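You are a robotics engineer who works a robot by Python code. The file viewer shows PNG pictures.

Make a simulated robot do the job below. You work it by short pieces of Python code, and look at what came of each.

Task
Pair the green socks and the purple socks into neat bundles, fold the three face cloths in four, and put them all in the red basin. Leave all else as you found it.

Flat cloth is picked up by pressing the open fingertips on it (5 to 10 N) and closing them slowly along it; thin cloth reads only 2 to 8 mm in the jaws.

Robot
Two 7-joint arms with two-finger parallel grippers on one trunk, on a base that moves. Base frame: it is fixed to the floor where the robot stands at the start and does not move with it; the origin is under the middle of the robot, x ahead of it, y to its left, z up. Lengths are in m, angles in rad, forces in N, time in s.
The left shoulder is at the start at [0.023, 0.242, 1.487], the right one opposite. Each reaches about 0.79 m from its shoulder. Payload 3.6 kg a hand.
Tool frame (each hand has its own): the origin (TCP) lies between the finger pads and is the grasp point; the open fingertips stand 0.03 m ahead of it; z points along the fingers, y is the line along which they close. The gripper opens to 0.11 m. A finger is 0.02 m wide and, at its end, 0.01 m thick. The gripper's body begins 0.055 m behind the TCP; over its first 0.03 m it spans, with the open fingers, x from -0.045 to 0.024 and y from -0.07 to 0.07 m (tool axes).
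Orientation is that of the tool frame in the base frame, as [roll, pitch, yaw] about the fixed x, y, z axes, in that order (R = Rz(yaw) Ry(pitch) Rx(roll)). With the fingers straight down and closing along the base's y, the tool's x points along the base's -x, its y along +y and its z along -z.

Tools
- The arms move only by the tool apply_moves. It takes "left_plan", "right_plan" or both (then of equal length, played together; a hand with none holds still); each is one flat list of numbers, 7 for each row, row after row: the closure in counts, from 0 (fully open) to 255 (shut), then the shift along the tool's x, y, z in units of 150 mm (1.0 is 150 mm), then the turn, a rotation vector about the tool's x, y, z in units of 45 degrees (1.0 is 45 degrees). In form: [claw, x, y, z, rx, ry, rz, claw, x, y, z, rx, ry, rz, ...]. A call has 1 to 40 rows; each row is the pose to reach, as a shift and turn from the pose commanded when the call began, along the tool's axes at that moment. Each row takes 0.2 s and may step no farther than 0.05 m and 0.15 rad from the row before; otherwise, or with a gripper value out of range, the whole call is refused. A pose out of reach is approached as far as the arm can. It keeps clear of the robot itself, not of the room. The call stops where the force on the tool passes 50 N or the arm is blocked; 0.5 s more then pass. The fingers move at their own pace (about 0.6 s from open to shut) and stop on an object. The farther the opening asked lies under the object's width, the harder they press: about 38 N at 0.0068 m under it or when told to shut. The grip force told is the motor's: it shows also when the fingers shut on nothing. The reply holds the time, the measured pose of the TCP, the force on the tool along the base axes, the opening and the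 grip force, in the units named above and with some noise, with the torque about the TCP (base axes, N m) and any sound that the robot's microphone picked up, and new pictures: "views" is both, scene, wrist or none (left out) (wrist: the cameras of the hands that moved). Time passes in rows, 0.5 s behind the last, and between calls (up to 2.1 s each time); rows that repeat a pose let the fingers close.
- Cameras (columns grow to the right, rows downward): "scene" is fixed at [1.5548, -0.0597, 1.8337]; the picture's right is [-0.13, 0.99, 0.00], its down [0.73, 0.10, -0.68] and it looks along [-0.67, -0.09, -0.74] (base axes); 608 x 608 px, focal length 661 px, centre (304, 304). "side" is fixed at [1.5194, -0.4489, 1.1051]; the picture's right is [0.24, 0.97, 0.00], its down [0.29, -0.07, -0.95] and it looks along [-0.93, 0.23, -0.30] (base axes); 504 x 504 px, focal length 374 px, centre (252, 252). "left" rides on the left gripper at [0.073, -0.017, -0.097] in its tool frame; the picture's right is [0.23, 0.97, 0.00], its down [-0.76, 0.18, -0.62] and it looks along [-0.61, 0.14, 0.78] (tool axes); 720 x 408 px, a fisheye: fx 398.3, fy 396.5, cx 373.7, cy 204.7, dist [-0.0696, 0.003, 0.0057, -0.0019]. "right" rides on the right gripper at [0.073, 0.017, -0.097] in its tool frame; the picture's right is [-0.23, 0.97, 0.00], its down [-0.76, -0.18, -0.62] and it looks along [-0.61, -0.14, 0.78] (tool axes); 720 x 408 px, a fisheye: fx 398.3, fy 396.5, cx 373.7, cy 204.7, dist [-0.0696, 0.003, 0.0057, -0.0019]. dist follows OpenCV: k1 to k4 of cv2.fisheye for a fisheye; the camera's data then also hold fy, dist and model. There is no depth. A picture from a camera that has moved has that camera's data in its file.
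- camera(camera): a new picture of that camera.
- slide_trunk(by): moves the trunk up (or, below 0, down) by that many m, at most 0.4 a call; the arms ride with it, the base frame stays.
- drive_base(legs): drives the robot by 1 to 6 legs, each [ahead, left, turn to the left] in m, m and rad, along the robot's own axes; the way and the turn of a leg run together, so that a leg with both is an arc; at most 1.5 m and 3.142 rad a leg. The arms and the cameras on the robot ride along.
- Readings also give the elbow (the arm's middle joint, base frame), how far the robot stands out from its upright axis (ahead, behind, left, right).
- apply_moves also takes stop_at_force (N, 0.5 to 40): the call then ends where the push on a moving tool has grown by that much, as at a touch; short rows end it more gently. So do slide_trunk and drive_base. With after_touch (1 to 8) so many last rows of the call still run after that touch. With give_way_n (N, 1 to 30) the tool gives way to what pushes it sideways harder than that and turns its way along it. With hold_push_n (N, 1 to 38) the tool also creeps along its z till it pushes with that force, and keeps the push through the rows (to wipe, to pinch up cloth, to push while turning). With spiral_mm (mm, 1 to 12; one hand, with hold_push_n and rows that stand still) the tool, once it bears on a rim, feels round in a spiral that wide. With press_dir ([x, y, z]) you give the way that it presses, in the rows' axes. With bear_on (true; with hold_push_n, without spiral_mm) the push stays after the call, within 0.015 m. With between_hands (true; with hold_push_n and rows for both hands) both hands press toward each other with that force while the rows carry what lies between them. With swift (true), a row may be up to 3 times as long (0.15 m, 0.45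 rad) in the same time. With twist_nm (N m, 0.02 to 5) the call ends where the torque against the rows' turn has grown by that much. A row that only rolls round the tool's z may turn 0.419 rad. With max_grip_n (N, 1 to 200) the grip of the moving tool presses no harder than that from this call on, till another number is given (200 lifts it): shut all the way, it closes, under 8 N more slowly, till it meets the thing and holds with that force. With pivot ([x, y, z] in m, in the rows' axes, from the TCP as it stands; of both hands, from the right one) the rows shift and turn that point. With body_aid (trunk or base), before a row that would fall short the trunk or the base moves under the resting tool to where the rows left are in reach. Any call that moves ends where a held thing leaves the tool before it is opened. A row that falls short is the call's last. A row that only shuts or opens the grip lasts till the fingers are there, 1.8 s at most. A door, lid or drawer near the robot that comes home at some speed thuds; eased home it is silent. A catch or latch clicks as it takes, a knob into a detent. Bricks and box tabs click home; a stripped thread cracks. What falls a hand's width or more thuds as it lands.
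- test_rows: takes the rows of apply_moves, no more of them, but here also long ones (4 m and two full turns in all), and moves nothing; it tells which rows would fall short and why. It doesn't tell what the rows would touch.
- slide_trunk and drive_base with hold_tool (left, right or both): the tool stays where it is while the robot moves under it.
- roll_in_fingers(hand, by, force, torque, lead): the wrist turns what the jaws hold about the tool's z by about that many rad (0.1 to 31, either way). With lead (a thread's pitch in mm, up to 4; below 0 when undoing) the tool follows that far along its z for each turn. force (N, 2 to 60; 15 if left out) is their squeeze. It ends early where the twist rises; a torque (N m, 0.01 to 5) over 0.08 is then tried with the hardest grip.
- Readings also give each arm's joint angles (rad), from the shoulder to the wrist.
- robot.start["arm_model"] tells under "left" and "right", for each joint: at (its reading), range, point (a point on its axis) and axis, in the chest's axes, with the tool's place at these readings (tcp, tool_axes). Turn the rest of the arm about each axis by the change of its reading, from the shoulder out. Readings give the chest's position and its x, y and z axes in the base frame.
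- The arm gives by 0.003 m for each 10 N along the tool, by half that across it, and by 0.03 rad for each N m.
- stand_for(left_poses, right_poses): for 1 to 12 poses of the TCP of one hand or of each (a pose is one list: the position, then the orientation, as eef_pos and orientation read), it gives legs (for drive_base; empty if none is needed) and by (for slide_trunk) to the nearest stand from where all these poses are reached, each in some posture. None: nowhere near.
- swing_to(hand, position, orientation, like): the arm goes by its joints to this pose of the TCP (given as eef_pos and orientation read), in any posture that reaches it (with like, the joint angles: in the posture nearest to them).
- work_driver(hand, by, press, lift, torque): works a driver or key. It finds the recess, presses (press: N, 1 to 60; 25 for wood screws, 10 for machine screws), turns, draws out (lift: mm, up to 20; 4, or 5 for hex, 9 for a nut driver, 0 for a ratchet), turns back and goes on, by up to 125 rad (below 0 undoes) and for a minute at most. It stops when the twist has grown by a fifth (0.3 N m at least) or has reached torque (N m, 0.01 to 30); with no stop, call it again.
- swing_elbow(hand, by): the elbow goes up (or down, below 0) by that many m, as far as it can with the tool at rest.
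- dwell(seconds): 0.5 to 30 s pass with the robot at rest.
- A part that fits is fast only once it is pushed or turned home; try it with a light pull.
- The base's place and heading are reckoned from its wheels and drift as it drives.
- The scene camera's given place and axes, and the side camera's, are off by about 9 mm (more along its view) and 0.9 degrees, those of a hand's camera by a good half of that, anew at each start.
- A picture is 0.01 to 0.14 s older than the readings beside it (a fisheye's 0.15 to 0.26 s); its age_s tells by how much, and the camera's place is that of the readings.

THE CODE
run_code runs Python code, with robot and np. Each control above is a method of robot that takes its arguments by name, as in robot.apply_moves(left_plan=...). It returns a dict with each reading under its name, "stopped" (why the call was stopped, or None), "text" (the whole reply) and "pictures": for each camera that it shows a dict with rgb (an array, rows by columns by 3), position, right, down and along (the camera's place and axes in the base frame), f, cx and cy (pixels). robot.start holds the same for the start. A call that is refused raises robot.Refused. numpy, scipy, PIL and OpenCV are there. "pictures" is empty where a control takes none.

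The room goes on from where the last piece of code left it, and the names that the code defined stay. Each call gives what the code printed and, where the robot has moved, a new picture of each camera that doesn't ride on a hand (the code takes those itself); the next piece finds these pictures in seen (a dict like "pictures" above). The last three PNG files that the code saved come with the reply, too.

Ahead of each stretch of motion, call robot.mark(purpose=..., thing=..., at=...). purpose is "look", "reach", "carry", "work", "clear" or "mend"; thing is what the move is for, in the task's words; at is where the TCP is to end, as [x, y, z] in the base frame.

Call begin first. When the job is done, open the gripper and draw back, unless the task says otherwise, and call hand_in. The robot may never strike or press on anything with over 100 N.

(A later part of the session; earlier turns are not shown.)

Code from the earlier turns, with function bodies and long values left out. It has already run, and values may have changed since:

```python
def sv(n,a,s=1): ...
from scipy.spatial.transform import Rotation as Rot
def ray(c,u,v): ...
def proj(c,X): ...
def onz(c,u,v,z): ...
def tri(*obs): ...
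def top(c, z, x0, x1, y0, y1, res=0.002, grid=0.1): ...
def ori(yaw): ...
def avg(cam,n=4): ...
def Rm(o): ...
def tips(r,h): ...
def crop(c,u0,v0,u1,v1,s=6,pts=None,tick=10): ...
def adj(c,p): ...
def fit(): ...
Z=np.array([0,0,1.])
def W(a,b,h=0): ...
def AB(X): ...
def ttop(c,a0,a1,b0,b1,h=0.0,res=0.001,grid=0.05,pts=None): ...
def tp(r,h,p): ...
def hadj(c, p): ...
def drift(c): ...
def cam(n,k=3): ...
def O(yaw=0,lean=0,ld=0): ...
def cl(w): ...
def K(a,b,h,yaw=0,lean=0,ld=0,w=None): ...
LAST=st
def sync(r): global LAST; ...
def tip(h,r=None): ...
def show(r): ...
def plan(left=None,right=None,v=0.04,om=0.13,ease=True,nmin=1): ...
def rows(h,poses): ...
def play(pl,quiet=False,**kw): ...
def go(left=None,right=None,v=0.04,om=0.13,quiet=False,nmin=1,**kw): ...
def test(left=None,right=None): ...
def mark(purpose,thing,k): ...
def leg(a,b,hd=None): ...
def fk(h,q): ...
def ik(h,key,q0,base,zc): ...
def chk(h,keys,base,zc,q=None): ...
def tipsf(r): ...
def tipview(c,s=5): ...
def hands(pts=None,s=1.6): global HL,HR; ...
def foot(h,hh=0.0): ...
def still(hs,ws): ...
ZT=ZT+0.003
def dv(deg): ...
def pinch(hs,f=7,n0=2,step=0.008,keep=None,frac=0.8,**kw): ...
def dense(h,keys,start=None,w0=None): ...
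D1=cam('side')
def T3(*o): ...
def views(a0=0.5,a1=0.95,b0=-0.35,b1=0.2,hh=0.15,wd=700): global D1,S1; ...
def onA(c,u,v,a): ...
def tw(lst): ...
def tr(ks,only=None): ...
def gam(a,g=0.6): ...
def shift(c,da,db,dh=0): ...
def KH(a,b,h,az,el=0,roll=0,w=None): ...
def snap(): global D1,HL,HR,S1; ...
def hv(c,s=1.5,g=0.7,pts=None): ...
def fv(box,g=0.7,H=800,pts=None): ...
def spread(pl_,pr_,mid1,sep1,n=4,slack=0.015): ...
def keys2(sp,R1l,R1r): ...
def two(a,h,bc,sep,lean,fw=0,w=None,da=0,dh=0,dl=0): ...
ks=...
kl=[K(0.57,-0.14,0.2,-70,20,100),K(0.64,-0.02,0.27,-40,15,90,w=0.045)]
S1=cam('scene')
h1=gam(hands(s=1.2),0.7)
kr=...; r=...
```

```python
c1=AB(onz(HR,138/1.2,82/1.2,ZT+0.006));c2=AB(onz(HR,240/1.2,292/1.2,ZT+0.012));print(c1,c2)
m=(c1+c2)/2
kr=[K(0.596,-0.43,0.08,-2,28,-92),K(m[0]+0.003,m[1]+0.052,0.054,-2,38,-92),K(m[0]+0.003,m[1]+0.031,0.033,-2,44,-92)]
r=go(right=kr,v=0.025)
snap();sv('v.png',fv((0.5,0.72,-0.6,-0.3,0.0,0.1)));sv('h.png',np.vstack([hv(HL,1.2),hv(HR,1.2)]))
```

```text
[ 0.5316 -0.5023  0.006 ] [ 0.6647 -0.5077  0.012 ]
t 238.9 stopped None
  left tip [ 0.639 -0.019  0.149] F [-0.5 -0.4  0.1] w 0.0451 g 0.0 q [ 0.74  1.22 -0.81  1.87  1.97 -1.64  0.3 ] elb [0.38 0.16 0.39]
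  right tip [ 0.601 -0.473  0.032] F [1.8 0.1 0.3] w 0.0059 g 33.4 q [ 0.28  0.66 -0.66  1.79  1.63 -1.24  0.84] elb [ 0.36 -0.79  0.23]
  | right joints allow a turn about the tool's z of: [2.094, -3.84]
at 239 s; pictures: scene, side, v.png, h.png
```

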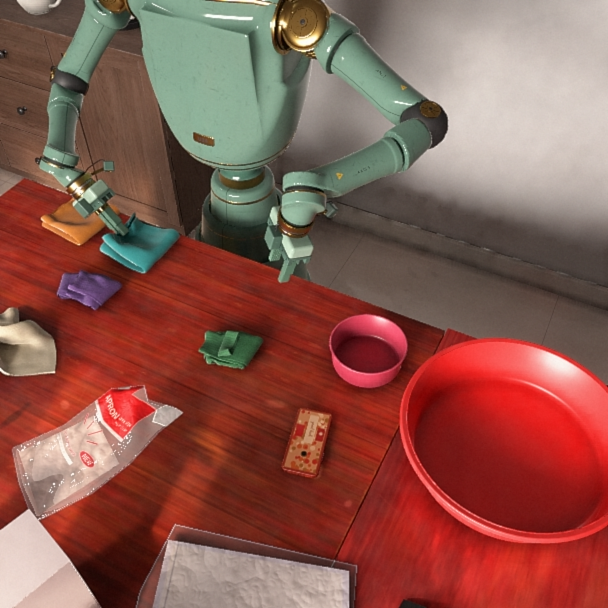

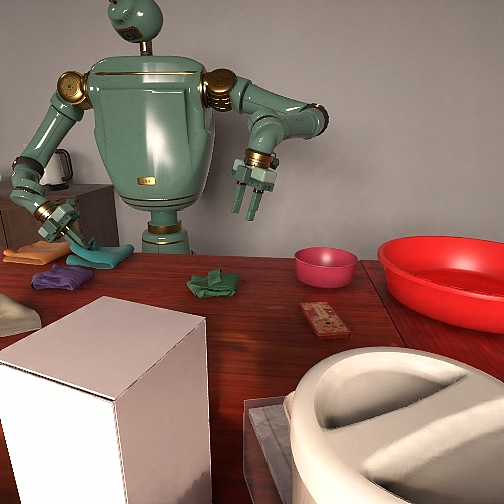

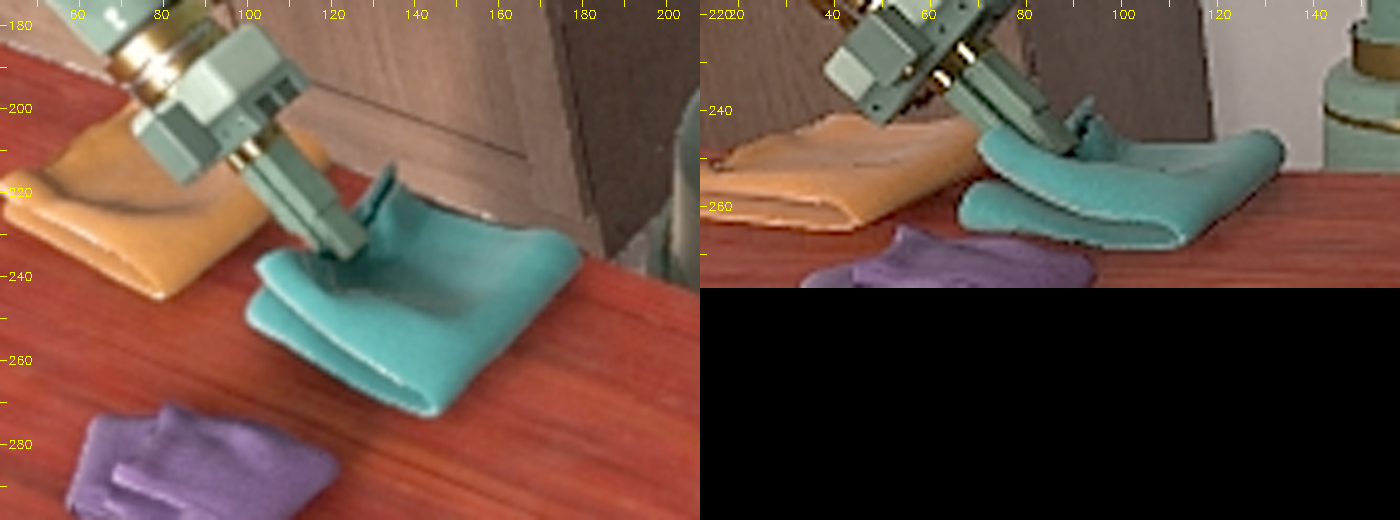

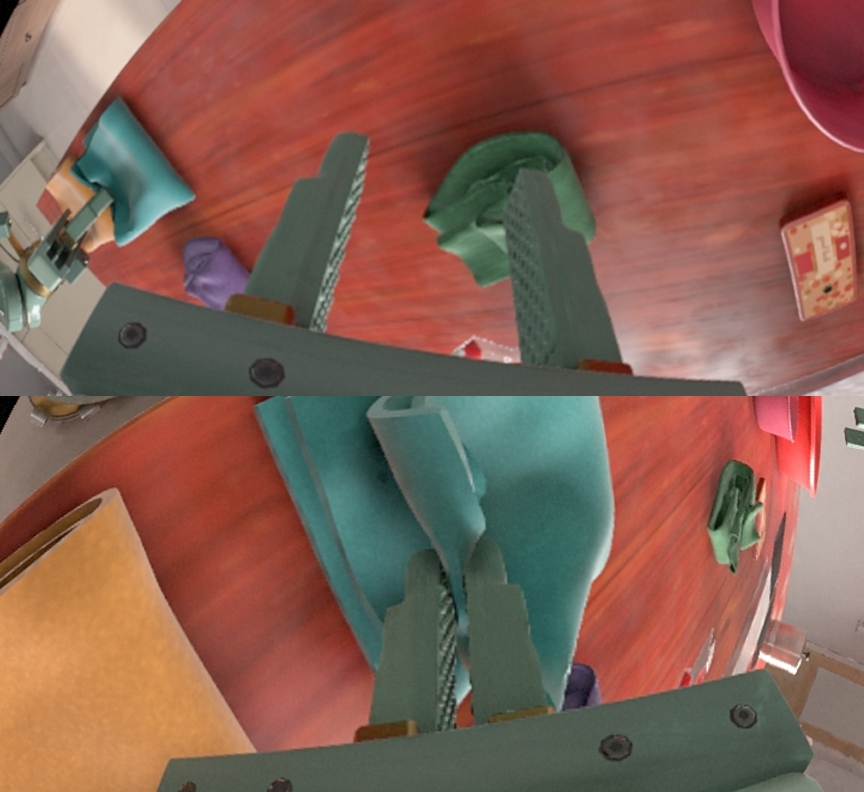

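```python
kr=[K(0.601,-0.478,0.028,-2,46,-92),K(0.601,-0.482,0.030,-2,46,-92,w=0.026),K(0.599,-0.507,0.033,-2,45,-92,w=0.028),K(0.598,-0.528,0.055,-2,40,-92),K(0.60,-0.535,0.10,0,25,-92,w=0.04)]
mark('clear','teal face cloth',kr[-1])
r=go(right=kr,v=0.022)
snap();sv('v.png',fv((0.5,0.72,-0.6,-0.3,0.0,0.1)));sv('h.png',np.vstack([hv(HL,1.2),hv(HR,1.2)]))
```

```text
t 240.9 stopped None
  left tip [ 0.639 -0.019  0.149] F [-0.3 -0.4  0.1] w 0.0451 g 0.1 q [ 0.74  1.22 -0.81  1.87  1.97 -1.64  0.3 ] elb [0.38 0.16 0.39]
  right tip [ 0.601 -0.535  0.1  ] F [0.6 0.4 0.3] w 0.0411 g 0.1 q [ 0.51  0.87 -0.77  2.07  1.63 -1.58  1.33] elb [ 0.4  -0.84  0.29]
  | right joints allow a turn about the tool's z of: [1.571, -4.363]
at 241 s; pictures: scene, side, v.png, h.png
```

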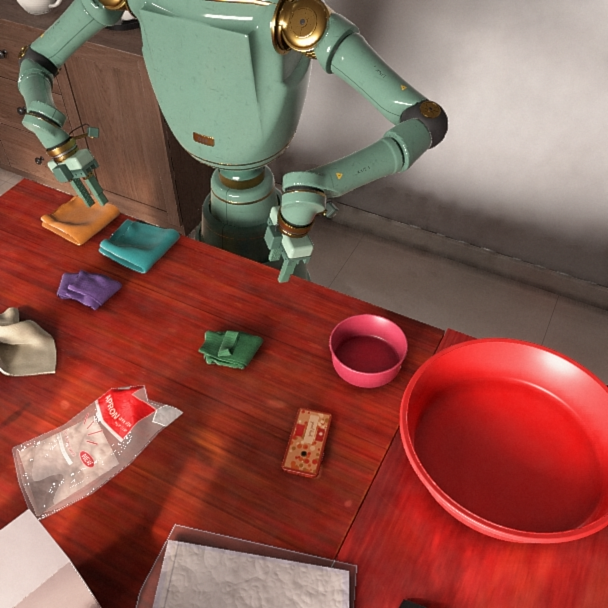

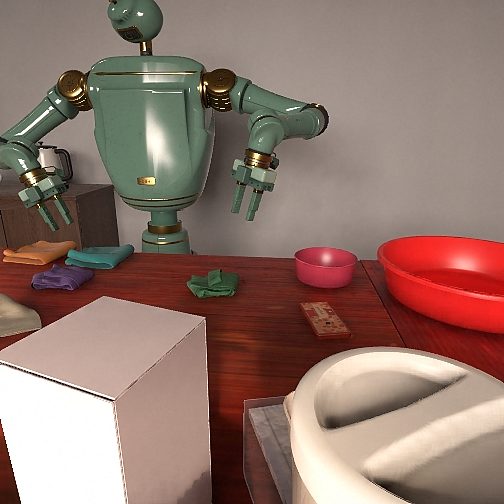

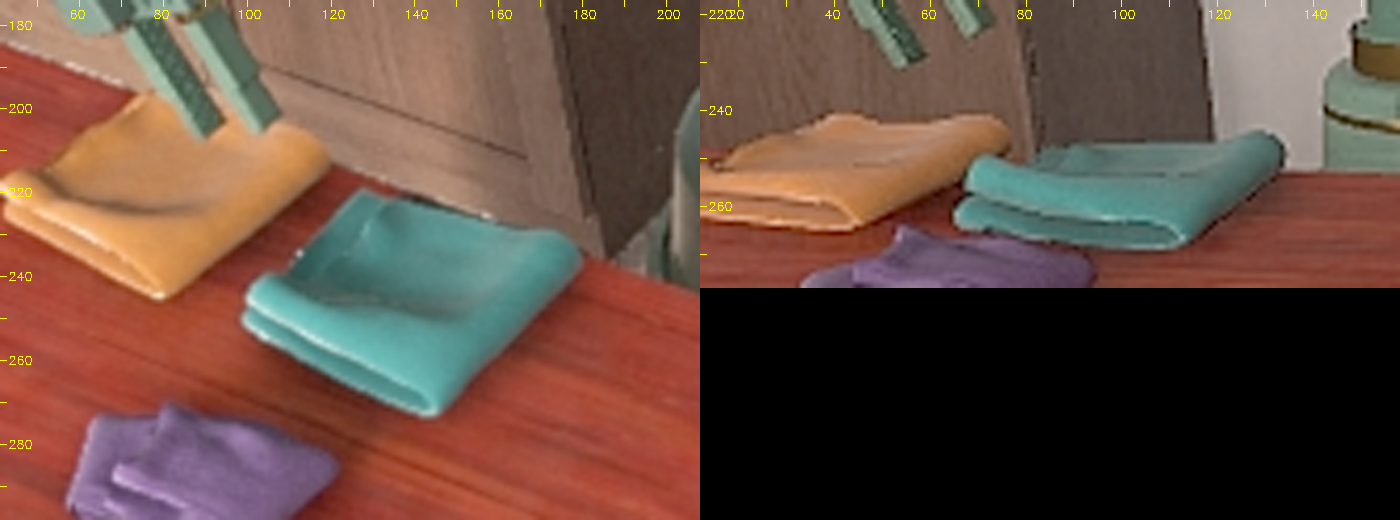

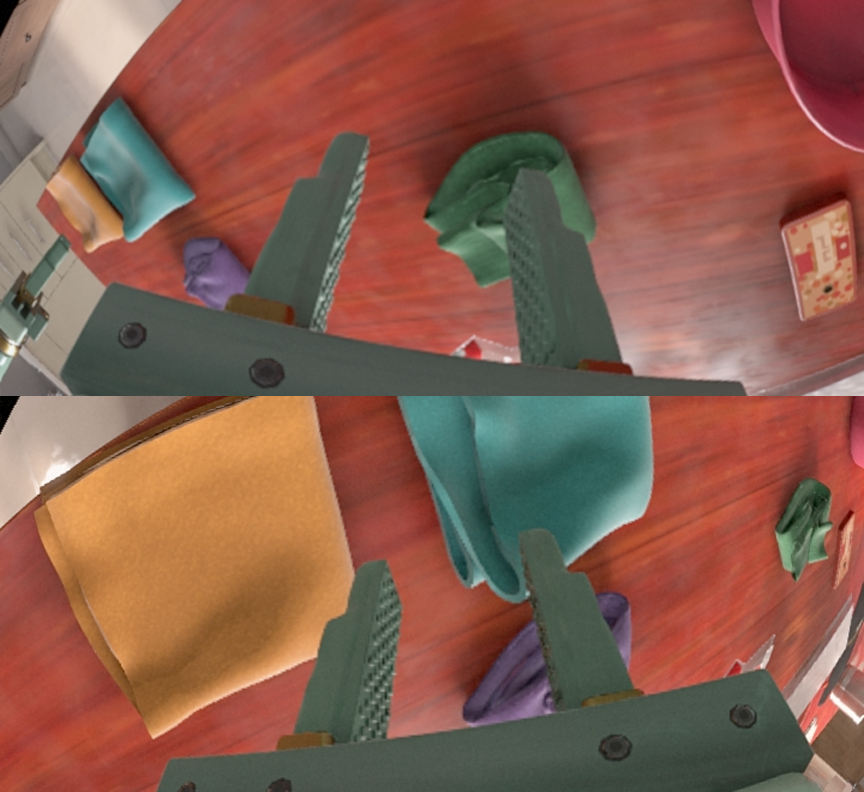

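```python
mark('reach','beige face cloth',K(0.985,-0.378,0.0,180,14,180))
r=robot.drive_base(legs=[leg(0.355,-0.19)]);sync(r);print(r['stopped'],r['robot x, y, heading'],tip('right'),tip('left'))
snap();h0=hv(HR,1.5)
kr=[K(0.82,-0.37,0.14,60,18,-130),K(0.92,-0.375,0.125,125,15,-160),K(0.987,-0.378,0.08,180,14,180,w=0.044)]
kl=[K(0.79,0.06,0.13,-70,32,90),K(0.80,0.02,0.12,-85,45,95,w=0.06)]
test(kl,kr+[K(0.99,-0.378,0.004,180,14,180),K(0.99,-0.39,0.004,180,14,180)])
r=go(kl,kr)
snap();sv('h.png',np.vstack([h0,hv(HR,1.5,pts=foot('right',0.003))]))
sv('t.png',gam(np.hstack([ttop(c,0.84,1.16,-0.66,-0.28,0.003,0.0006,0.02,[AB(p) for p in foot('right')]) for c in(S1,HR)]),0.8))
```

```text
None [0.2742, -0.2968, -0.337] [ 0.7241 -0.3585  0.0995] [0.7665 0.1569 0.149 ]
right hand would fall short: row 18, 19, 20 (row 18: the arm is stretched; short by 0.032 m and 4.835 rad; another posture of the arm reaches the last pose; with body_aid the robot looks for a place from which the rows are in reach)
t 249.1 stopped None
  left tip [0.8  0.02 0.12] F [-0.6  0.   0. ] w 0.0599 g 0.0 q [ 0.52  0.9  -0.62  1.7   2.05 -1.38 -0.77] elb [0.52 0.28 0.3 ]
  right tip [ 0.987 -0.378  0.08 ] F [-0.5  0.1  0.1] w 0.044 g 0.0 q [ 1.1   0.32 -1.03  1.01  1.26 -1.57 -2.11] elb [ 0.68 -0.51  0.32]
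  | left joints allow a turn about the tool's z of: [2.443, -4.014]
  | right joints allow a turn about the tool's z of: [5.76, -0.873]
at 249 s; pictures: scene, side, h.png, t.png
```

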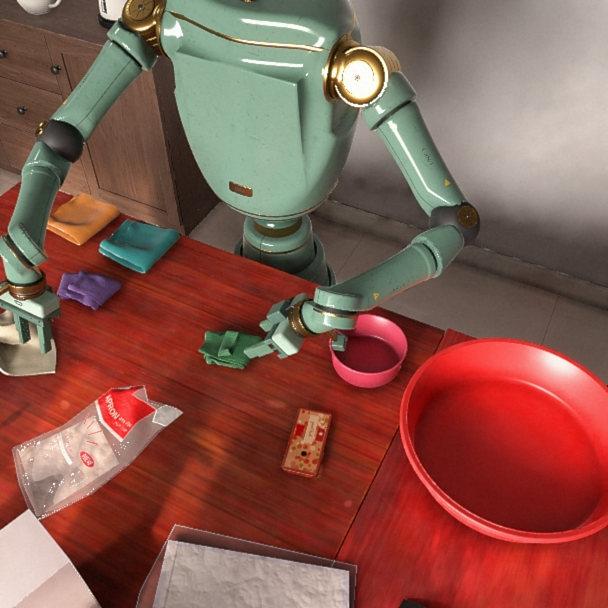

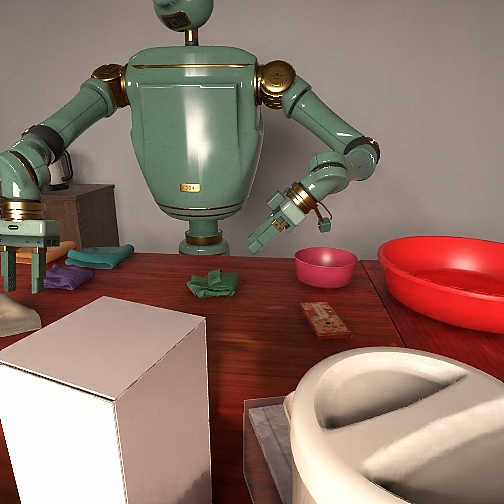

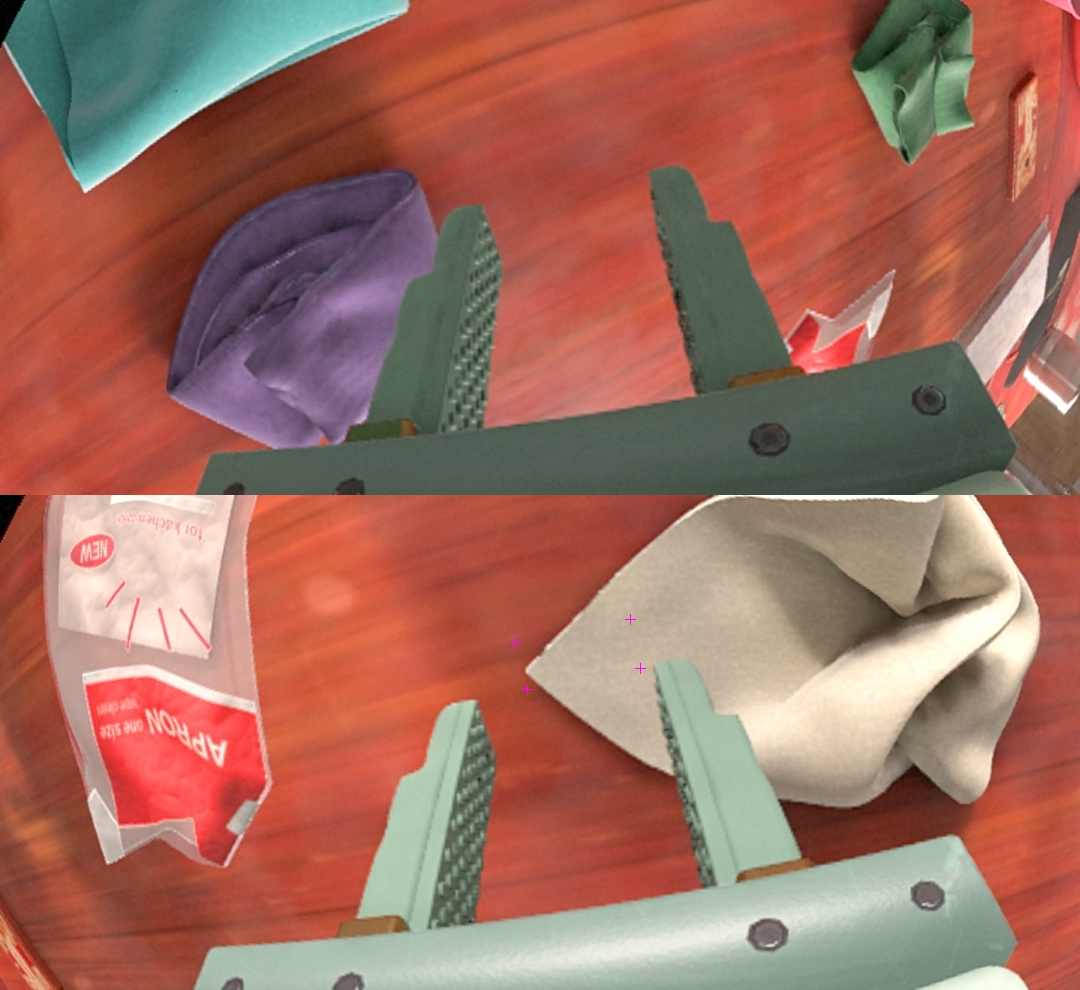

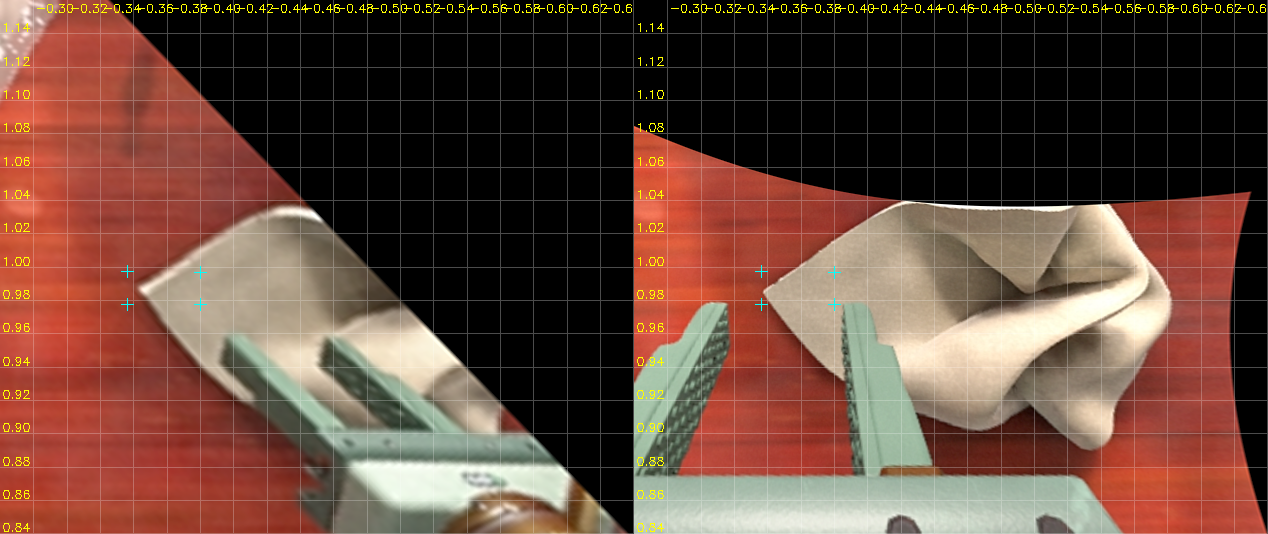

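```python
def K2(a,b,h,yaw,lean,ld,tilt,td,w=None):
    R=Rot.from_rotvec(np.cross(Z,dv(td))*np.radians(tilt))*O(yaw,lean,ld);return (W(a,b,h)-R.apply([0,0,0.03]),R,w)
k=K2(0.987,-0.370,0.012,174,15,174,3,84,w=0.042)
test(None,[k,K2(0.986,-0.383,0.002,174,15,174,3,84)])
r=go(right=[K2(0.987,-0.370,0.04,174,15,174,3,84,w=0.042),k],v=0.03,quiet=True)
r=pinch(['right'],f=8,n0=3,keep={'right':-96},frac=0.6,max_grip_n=30)
snap();sv('h.png',hv(HR,1.6,0.9))
```

```text
every row is in reach
t 252.5 stopped None
  left tip [0.8  0.02 0.12] F [-0.6 -0.1  0. ] w 0.0599 g 0.1 q [ 0.52  0.9  -0.62  1.7   2.05 -1.38 -0.77] elb [0.52 0.28 0.3 ]
  right tip [ 0.988 -0.381  0.008] F [1.  2.3 7.8] w 0.0026 g 32.3 q [ 1.06  0.18 -1.09  0.7   1.09 -1.32 -2.16] elb [ 0.68 -0.46  0.31]
  | right joints allow a turn about the tool's z of: [5.585, -0.873]
at 253 s; pictures: scene, side, h.png
```

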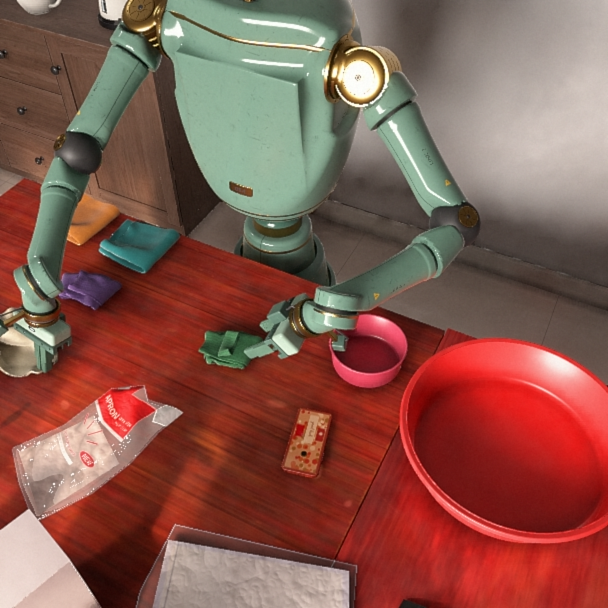

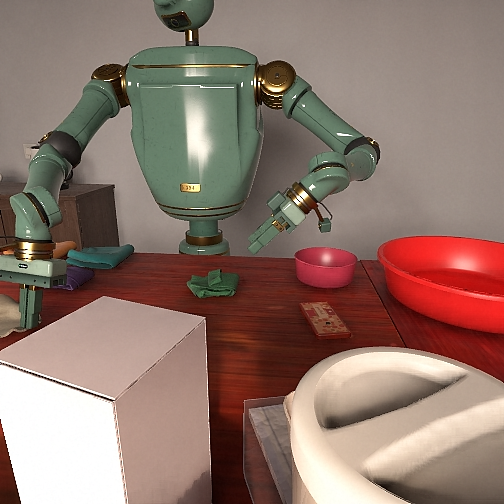

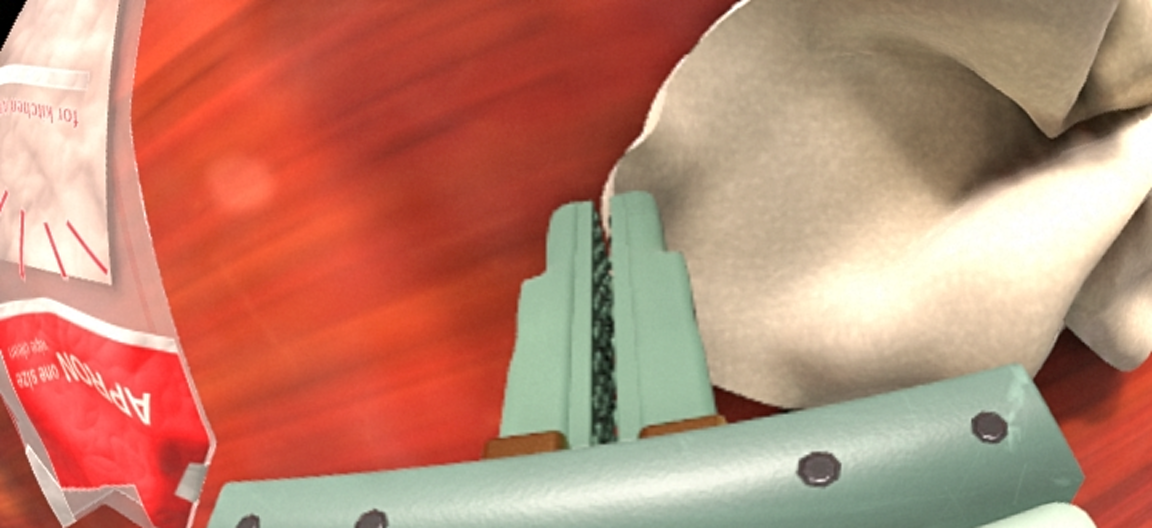

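```python
kr=[K(0.98,-0.40,0.10,165,16,185),K(0.955,-0.43,0.21,140,22,200),K(0.91,-0.43,0.31,115,28,215)]
test(None,kr)
mark('carry','beige face cloth',K(0.665,-0.30,0.415,85,20,-90))
r=go(right=kr,v=0.035,quiet=True)
r=robot.slide_trunk(by=0.12);sync(r);print(r['stopped'])
r=robot.drive_base(legs=[leg(0.225,-0.19)]);sync(r);show(r)
kr=[K(0.665,-0.30,0.415,85,20,-90)];kl=[KH(0.595,-0.12,0.19,-68,-5,w=0.08)]
test(kl,kr)
r=go(kl,kr,v=0.022)
```

```text
every row is in reach
None
t 259.7 stopped None
  left tip [0.668 0.021 0.24 ] F [-0.8 -0.5  0. ] w 0.0599 g 0.1 q [ 0.56  0.86 -0.7   1.58  2.08 -1.39 -0.81] elb [0.38 0.28 0.42]
  right tip [ 0.779 -0.43   0.426] F [ 0.6 -0.2 -0.4] w 0.0022 g 31.9 q [ 1.22  0.85 -0.95  1.7   1.81 -1.71 -0.76] elb [ 0.47 -0.65  0.53]
every row is in reach
t 263.0 stopped None
  left tip [ 0.594 -0.12   0.19 ] F [-0.4 -0.3  0.2] w 0.0792 g 0.1 q [-0.06  0.41 -0.37  1.56  2.29 -0.99 -1.57] elb [0.25 0.17 0.31]
  right tip [ 0.664 -0.3    0.416] F [ 0.9 -0.1 -0.2] w 0.0022 g 31.6 q [ 1.39  0.7  -1.22  1.84  2.18 -1.82  0.2 ] elb [ 0.51 -0.61  0.56]
  | left joints allow a turn about the tool's z of: [1.745, -5.061]
  | right joints allow a turn about the tool's z of: [3.665, -3.84]
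at 263 s; pictures: scene, side
```

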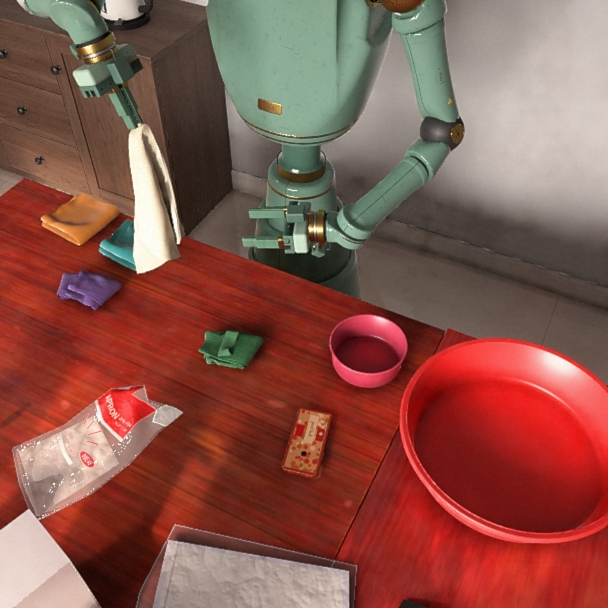

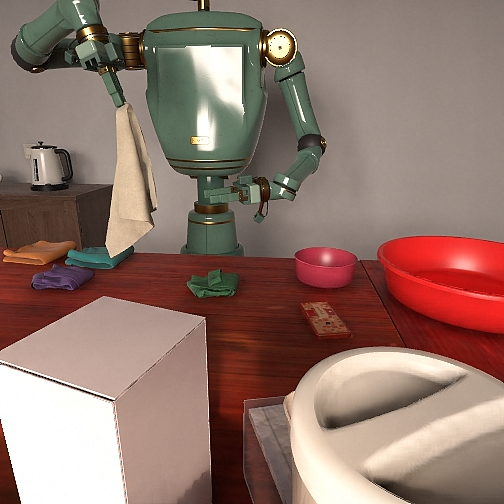

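```python
snap();sv('h.png',np.vstack([hv(HL,g=0.9),hv(HR,g=0.9)]));sv('v.png',fv((0.6,0.72,-0.42,-0.12,0.02,0.45),0.9))
```

```text
at 268 s; pictures: h.png, v.png
```

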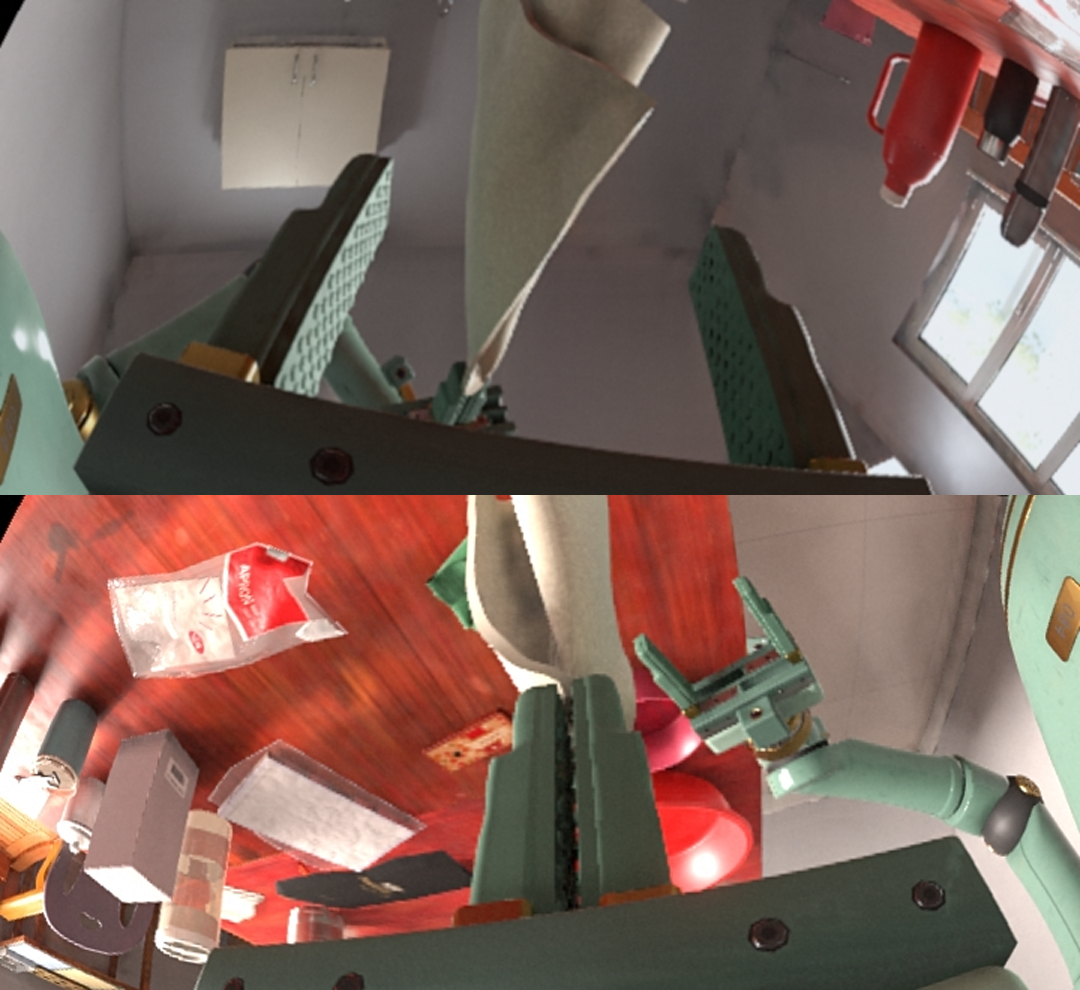

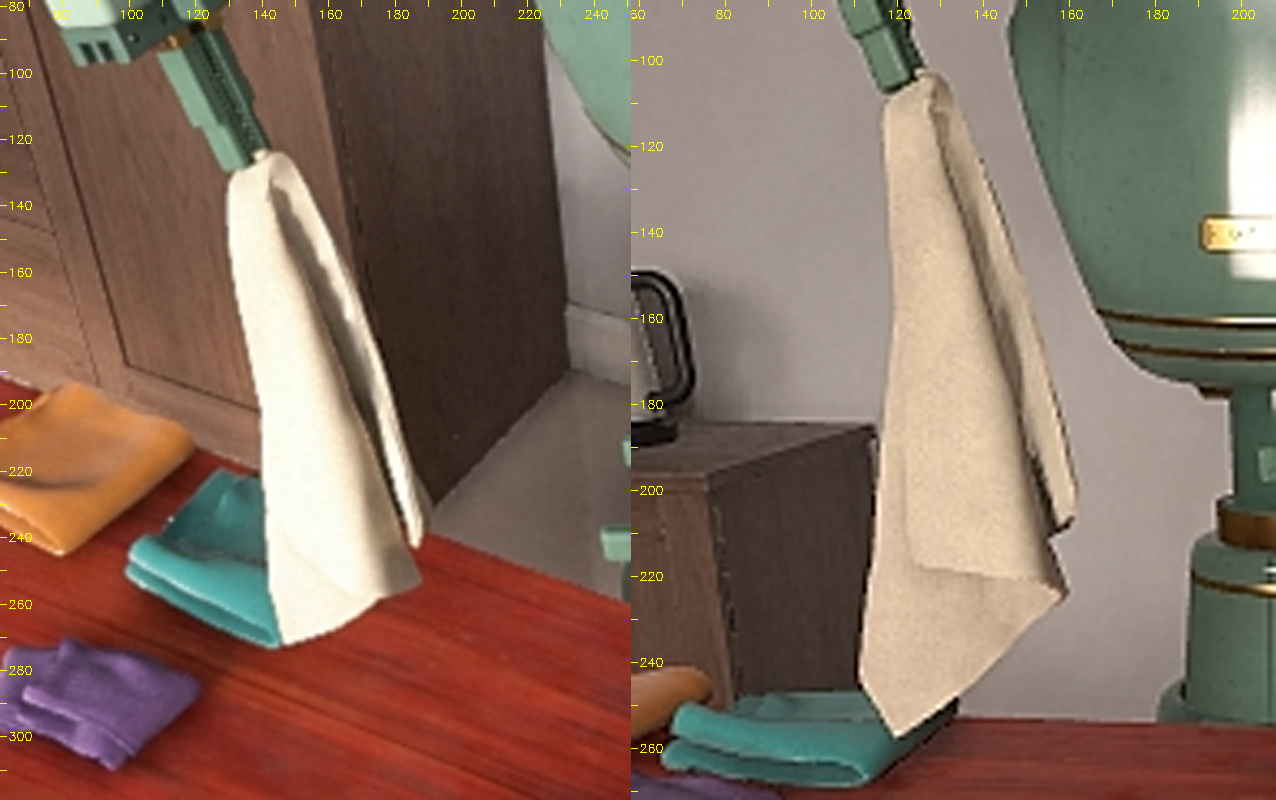

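```python
c3,e=T3((S1,187,243),(D1,161,207),(HL,654/1.5,107/1.5));print(c3,e)
print('hem',T3((S1,190.5,231),(HL,548/1.5,42/1.5)),T3((D1,156,210),(HL,523/1.5,0)))
kr=[K(0.665,-0.30,0.415,170,20,-90)]
mark('work','beige face cloth',kr[-1])
r=go(right=kr,om=0.11)
```

```text
[ 0.684 -0.216  0.179] [0.003 0.002 0.002]
hem (array([ 0.637, -0.239,  0.163]), array([0.001, 0.001])) (array([ 0.625, -0.253,  0.153]), array([0.005, 0.005]))
t 271.5 stopped None
  left tip [ 0.594 -0.12   0.19 ] F [-0.6 -0.5  0.3] w 0.0792 g 0.1 q [-0.06  0.41 -0.37  1.56  2.29 -0.99 -1.57] elb [0.25 0.17 0.31]
  right tip [ 0.666 -0.3    0.415] F [0.3 0.1 0. ] w 0.0022 g 31.6 q [ 1.2   0.62 -0.96  1.83  2.2  -2.08 -1.16] elb [ 0.51 -0.59  0.51]
  | right joints allow a turn about the tool's z of: [5.061, -2.269]
at 272 s; pictures: scene, side
```

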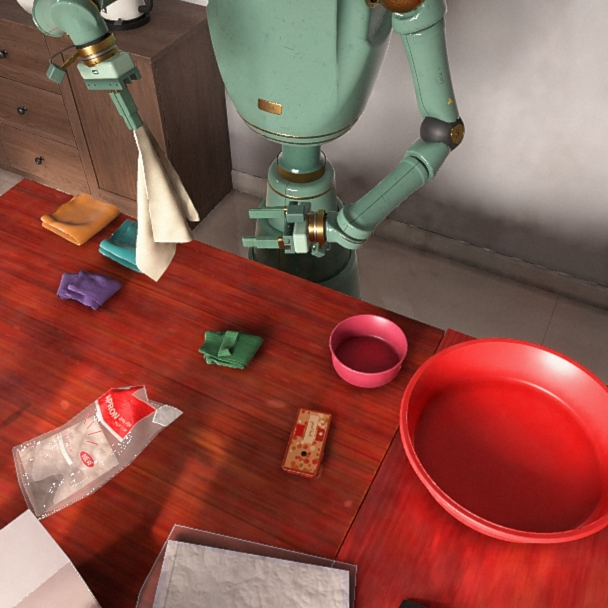

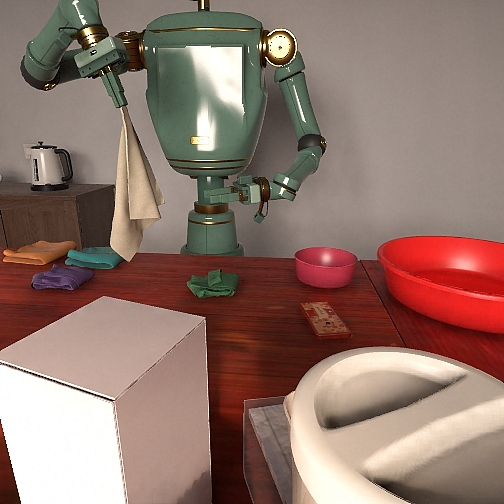

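```python
snap();sv('h.png',np.vstack([hv(HL,g=0.9),hv(HR,g=0.9)]));sv('v.png',fv((0.6,0.72,-0.42,-0.12,0.02,0.45),1.2))
```

```text
at 273 s; pictures: h.png, v.png
```

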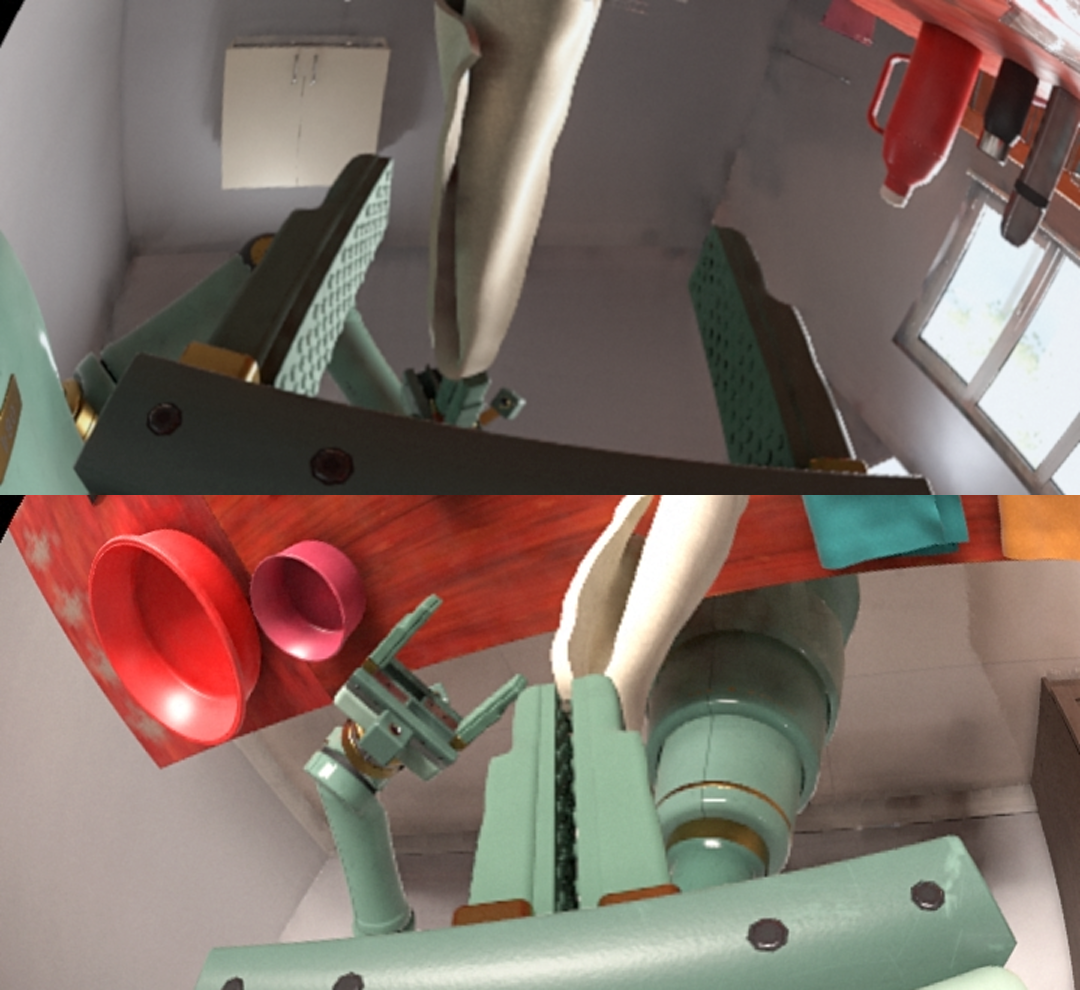

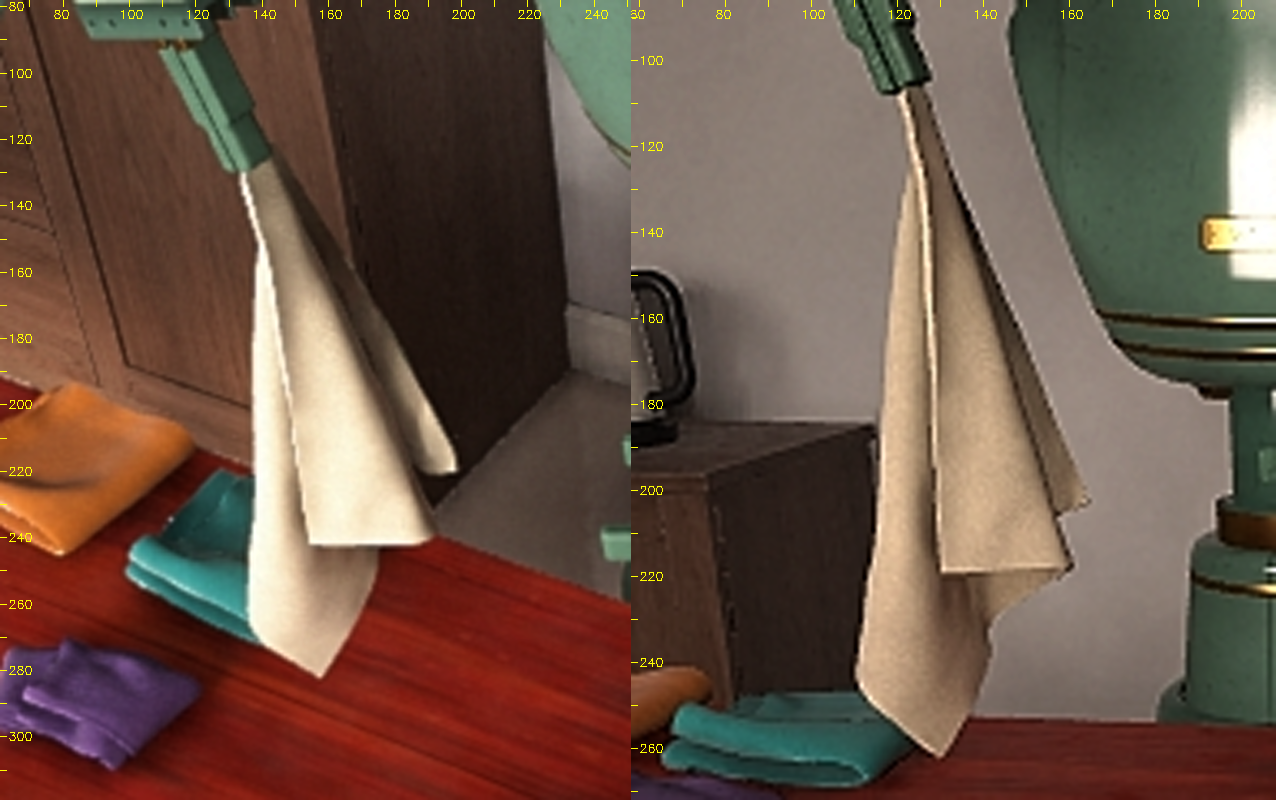

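```python
c3,e=T3((S1,199,220),(D1,165,203.5),(HL,479/1.5,55/1.5));print(c3,e)
print('fold',T3((S1,193,240),(D1,161,218)),'hem',T3((S1,188,221),(D1,157,206)))
az,el=-76,12
d=np.array([np.cos(np.radians(az))*np.cos(np.radians(el)),np.sin(np.radians(az))*np.cos(np.radians(el)),np.sin(np.radians(el))])
kl=[KH(*(c3-0.022*d+[-0.003,0,0.003]),az,el-3,w=0.045)]
test(kl)
mark('reach','beige face cloth',KH(*(c3+0.024*d),az,el))
r=go(kl,v=0.03)
snap();sv('h.png',hv(HL,1.8,1.0,pts=[W(*c3)]));sv('v.png',fv((0.56,0.7,-0.34,-0.12,0.1,0.26),1.1,pts=[tp(LAST,'left',[0,0,0.03])]))
```

```text
[ 0.606 -0.234  0.172] [0.001 0.001 0.001]
fold (array([ 0.638, -0.236,  0.139]), array([0.001, 0.001])) hem (array([ 0.618, -0.254,  0.169]), array([0.002, 0.002]))
every row is in reach
t 275.1 stopped None
  left tip [ 0.598 -0.214  0.171] F [-1.3 -0.6  0.8] w 0.0451 g 0.1 q [ 0.14  0.09 -0.4   1.03  2.54 -1.38 -1.8 ] elb [0.31 0.07 0.3 ]
  right tip [ 0.665 -0.3    0.415] F [0.6 0.1 0. ] w 0.0022 g 32.1 q [ 1.21  0.62 -0.96  1.83  2.2  -2.08 -1.15] elb [ 0.51 -0.59  0.51]
  | left joints allow a turn about the tool's z of: [1.222, -4.887]
at 275 s; pictures: scene, side, h.png, v.png
```

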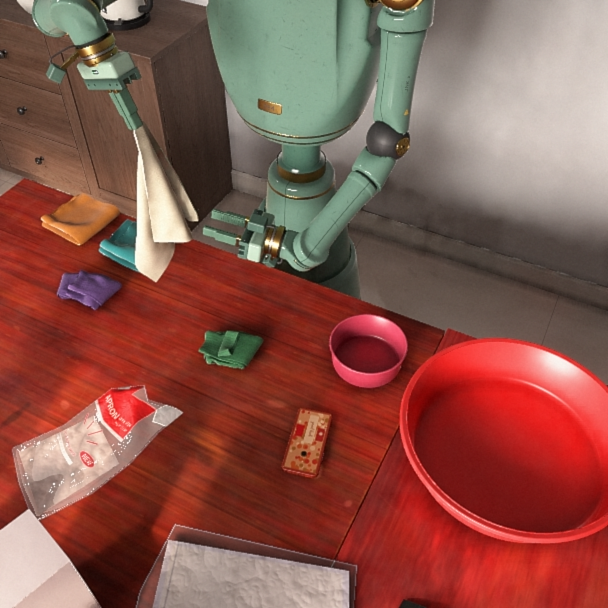

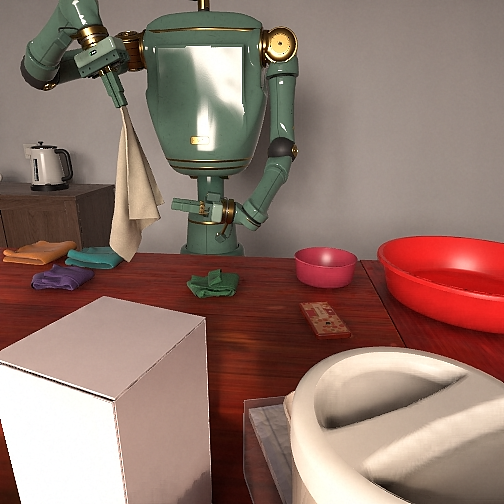

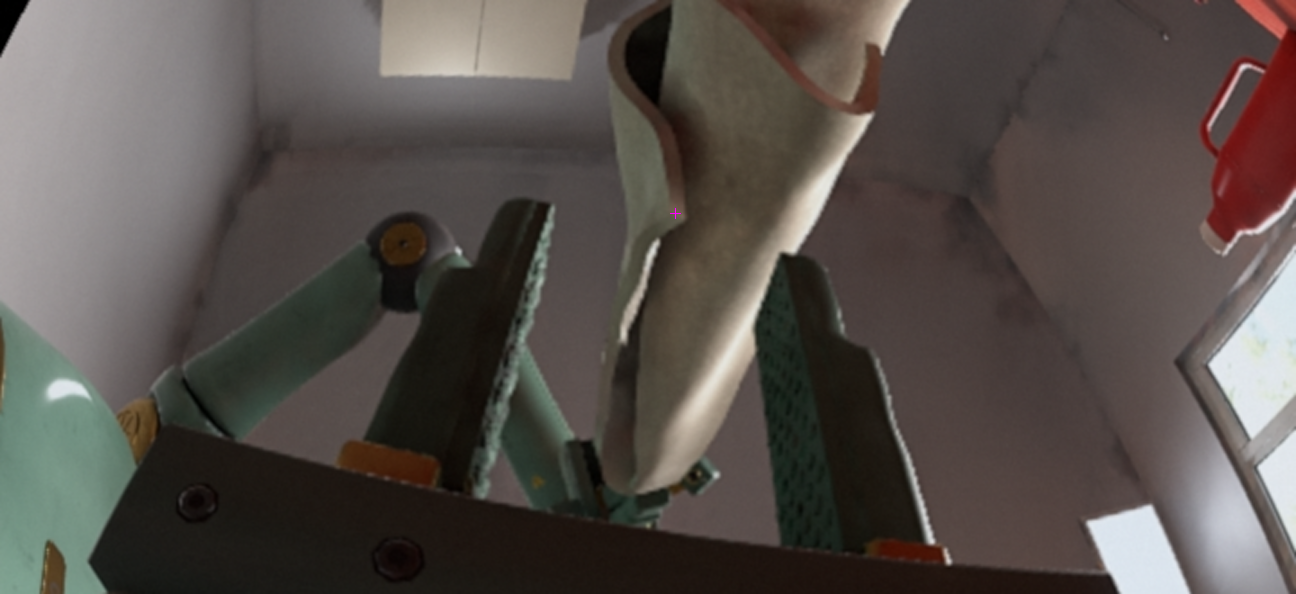

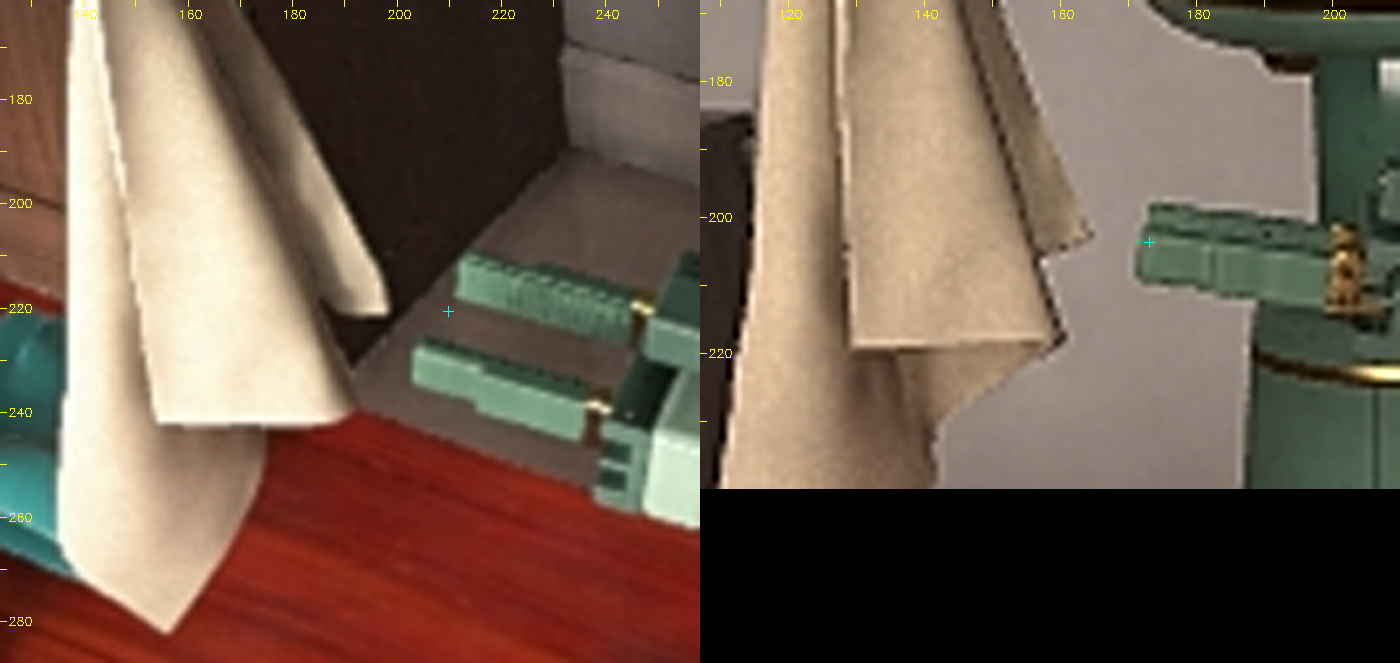

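```python
g=c3+0.025*d+[-0.006,0,0.004]
kl=[KH(*(g-0.022*d),az,el-1,w=0.034),KH(*g,az,el,w=0.032)]
test(kl)
r=go(kl,v=0.02,quiet=True)
snap();h1=hv(HL,1.3,1.0)
k=KH(*(g+[0.002,0,0]),az,el)
r=play({'left':[(k[0],k[1],0.016),(k[0],k[1],0.0),(k[0],k[1],0.0)]},max_grip_n=30)
snap();sv('h.png',np.vstack([h1,hv(HL,1.3,1.0)]));sv('v.png',fv((0.56,0.7,-0.34,-0.12,0.1,0.26),1.1))
```

```text
every row is in reach
t 279.1 stopped None
  left tip [ 0.608 -0.258  0.18 ] F [-1.1 -1.   0.9] w 0.0026 g 38.4 q [ 0.19 -0.02 -0.39  0.92  2.53 -1.38 -1.86] elb [0.33 0.03 0.3 ]
  right tip [ 0.665 -0.3    0.415] F [ 0.8  0.1 -0.3] w 0.0022 g 31.6 q [ 1.21  0.62 -0.96  1.83  2.2  -2.08 -1.15] elb [ 0.51 -0.59  0.51]
  | left joints allow a turn about the tool's z of: [0.698, -5.061]
at 279 s; pictures: scene, side, h.png, v.png
```

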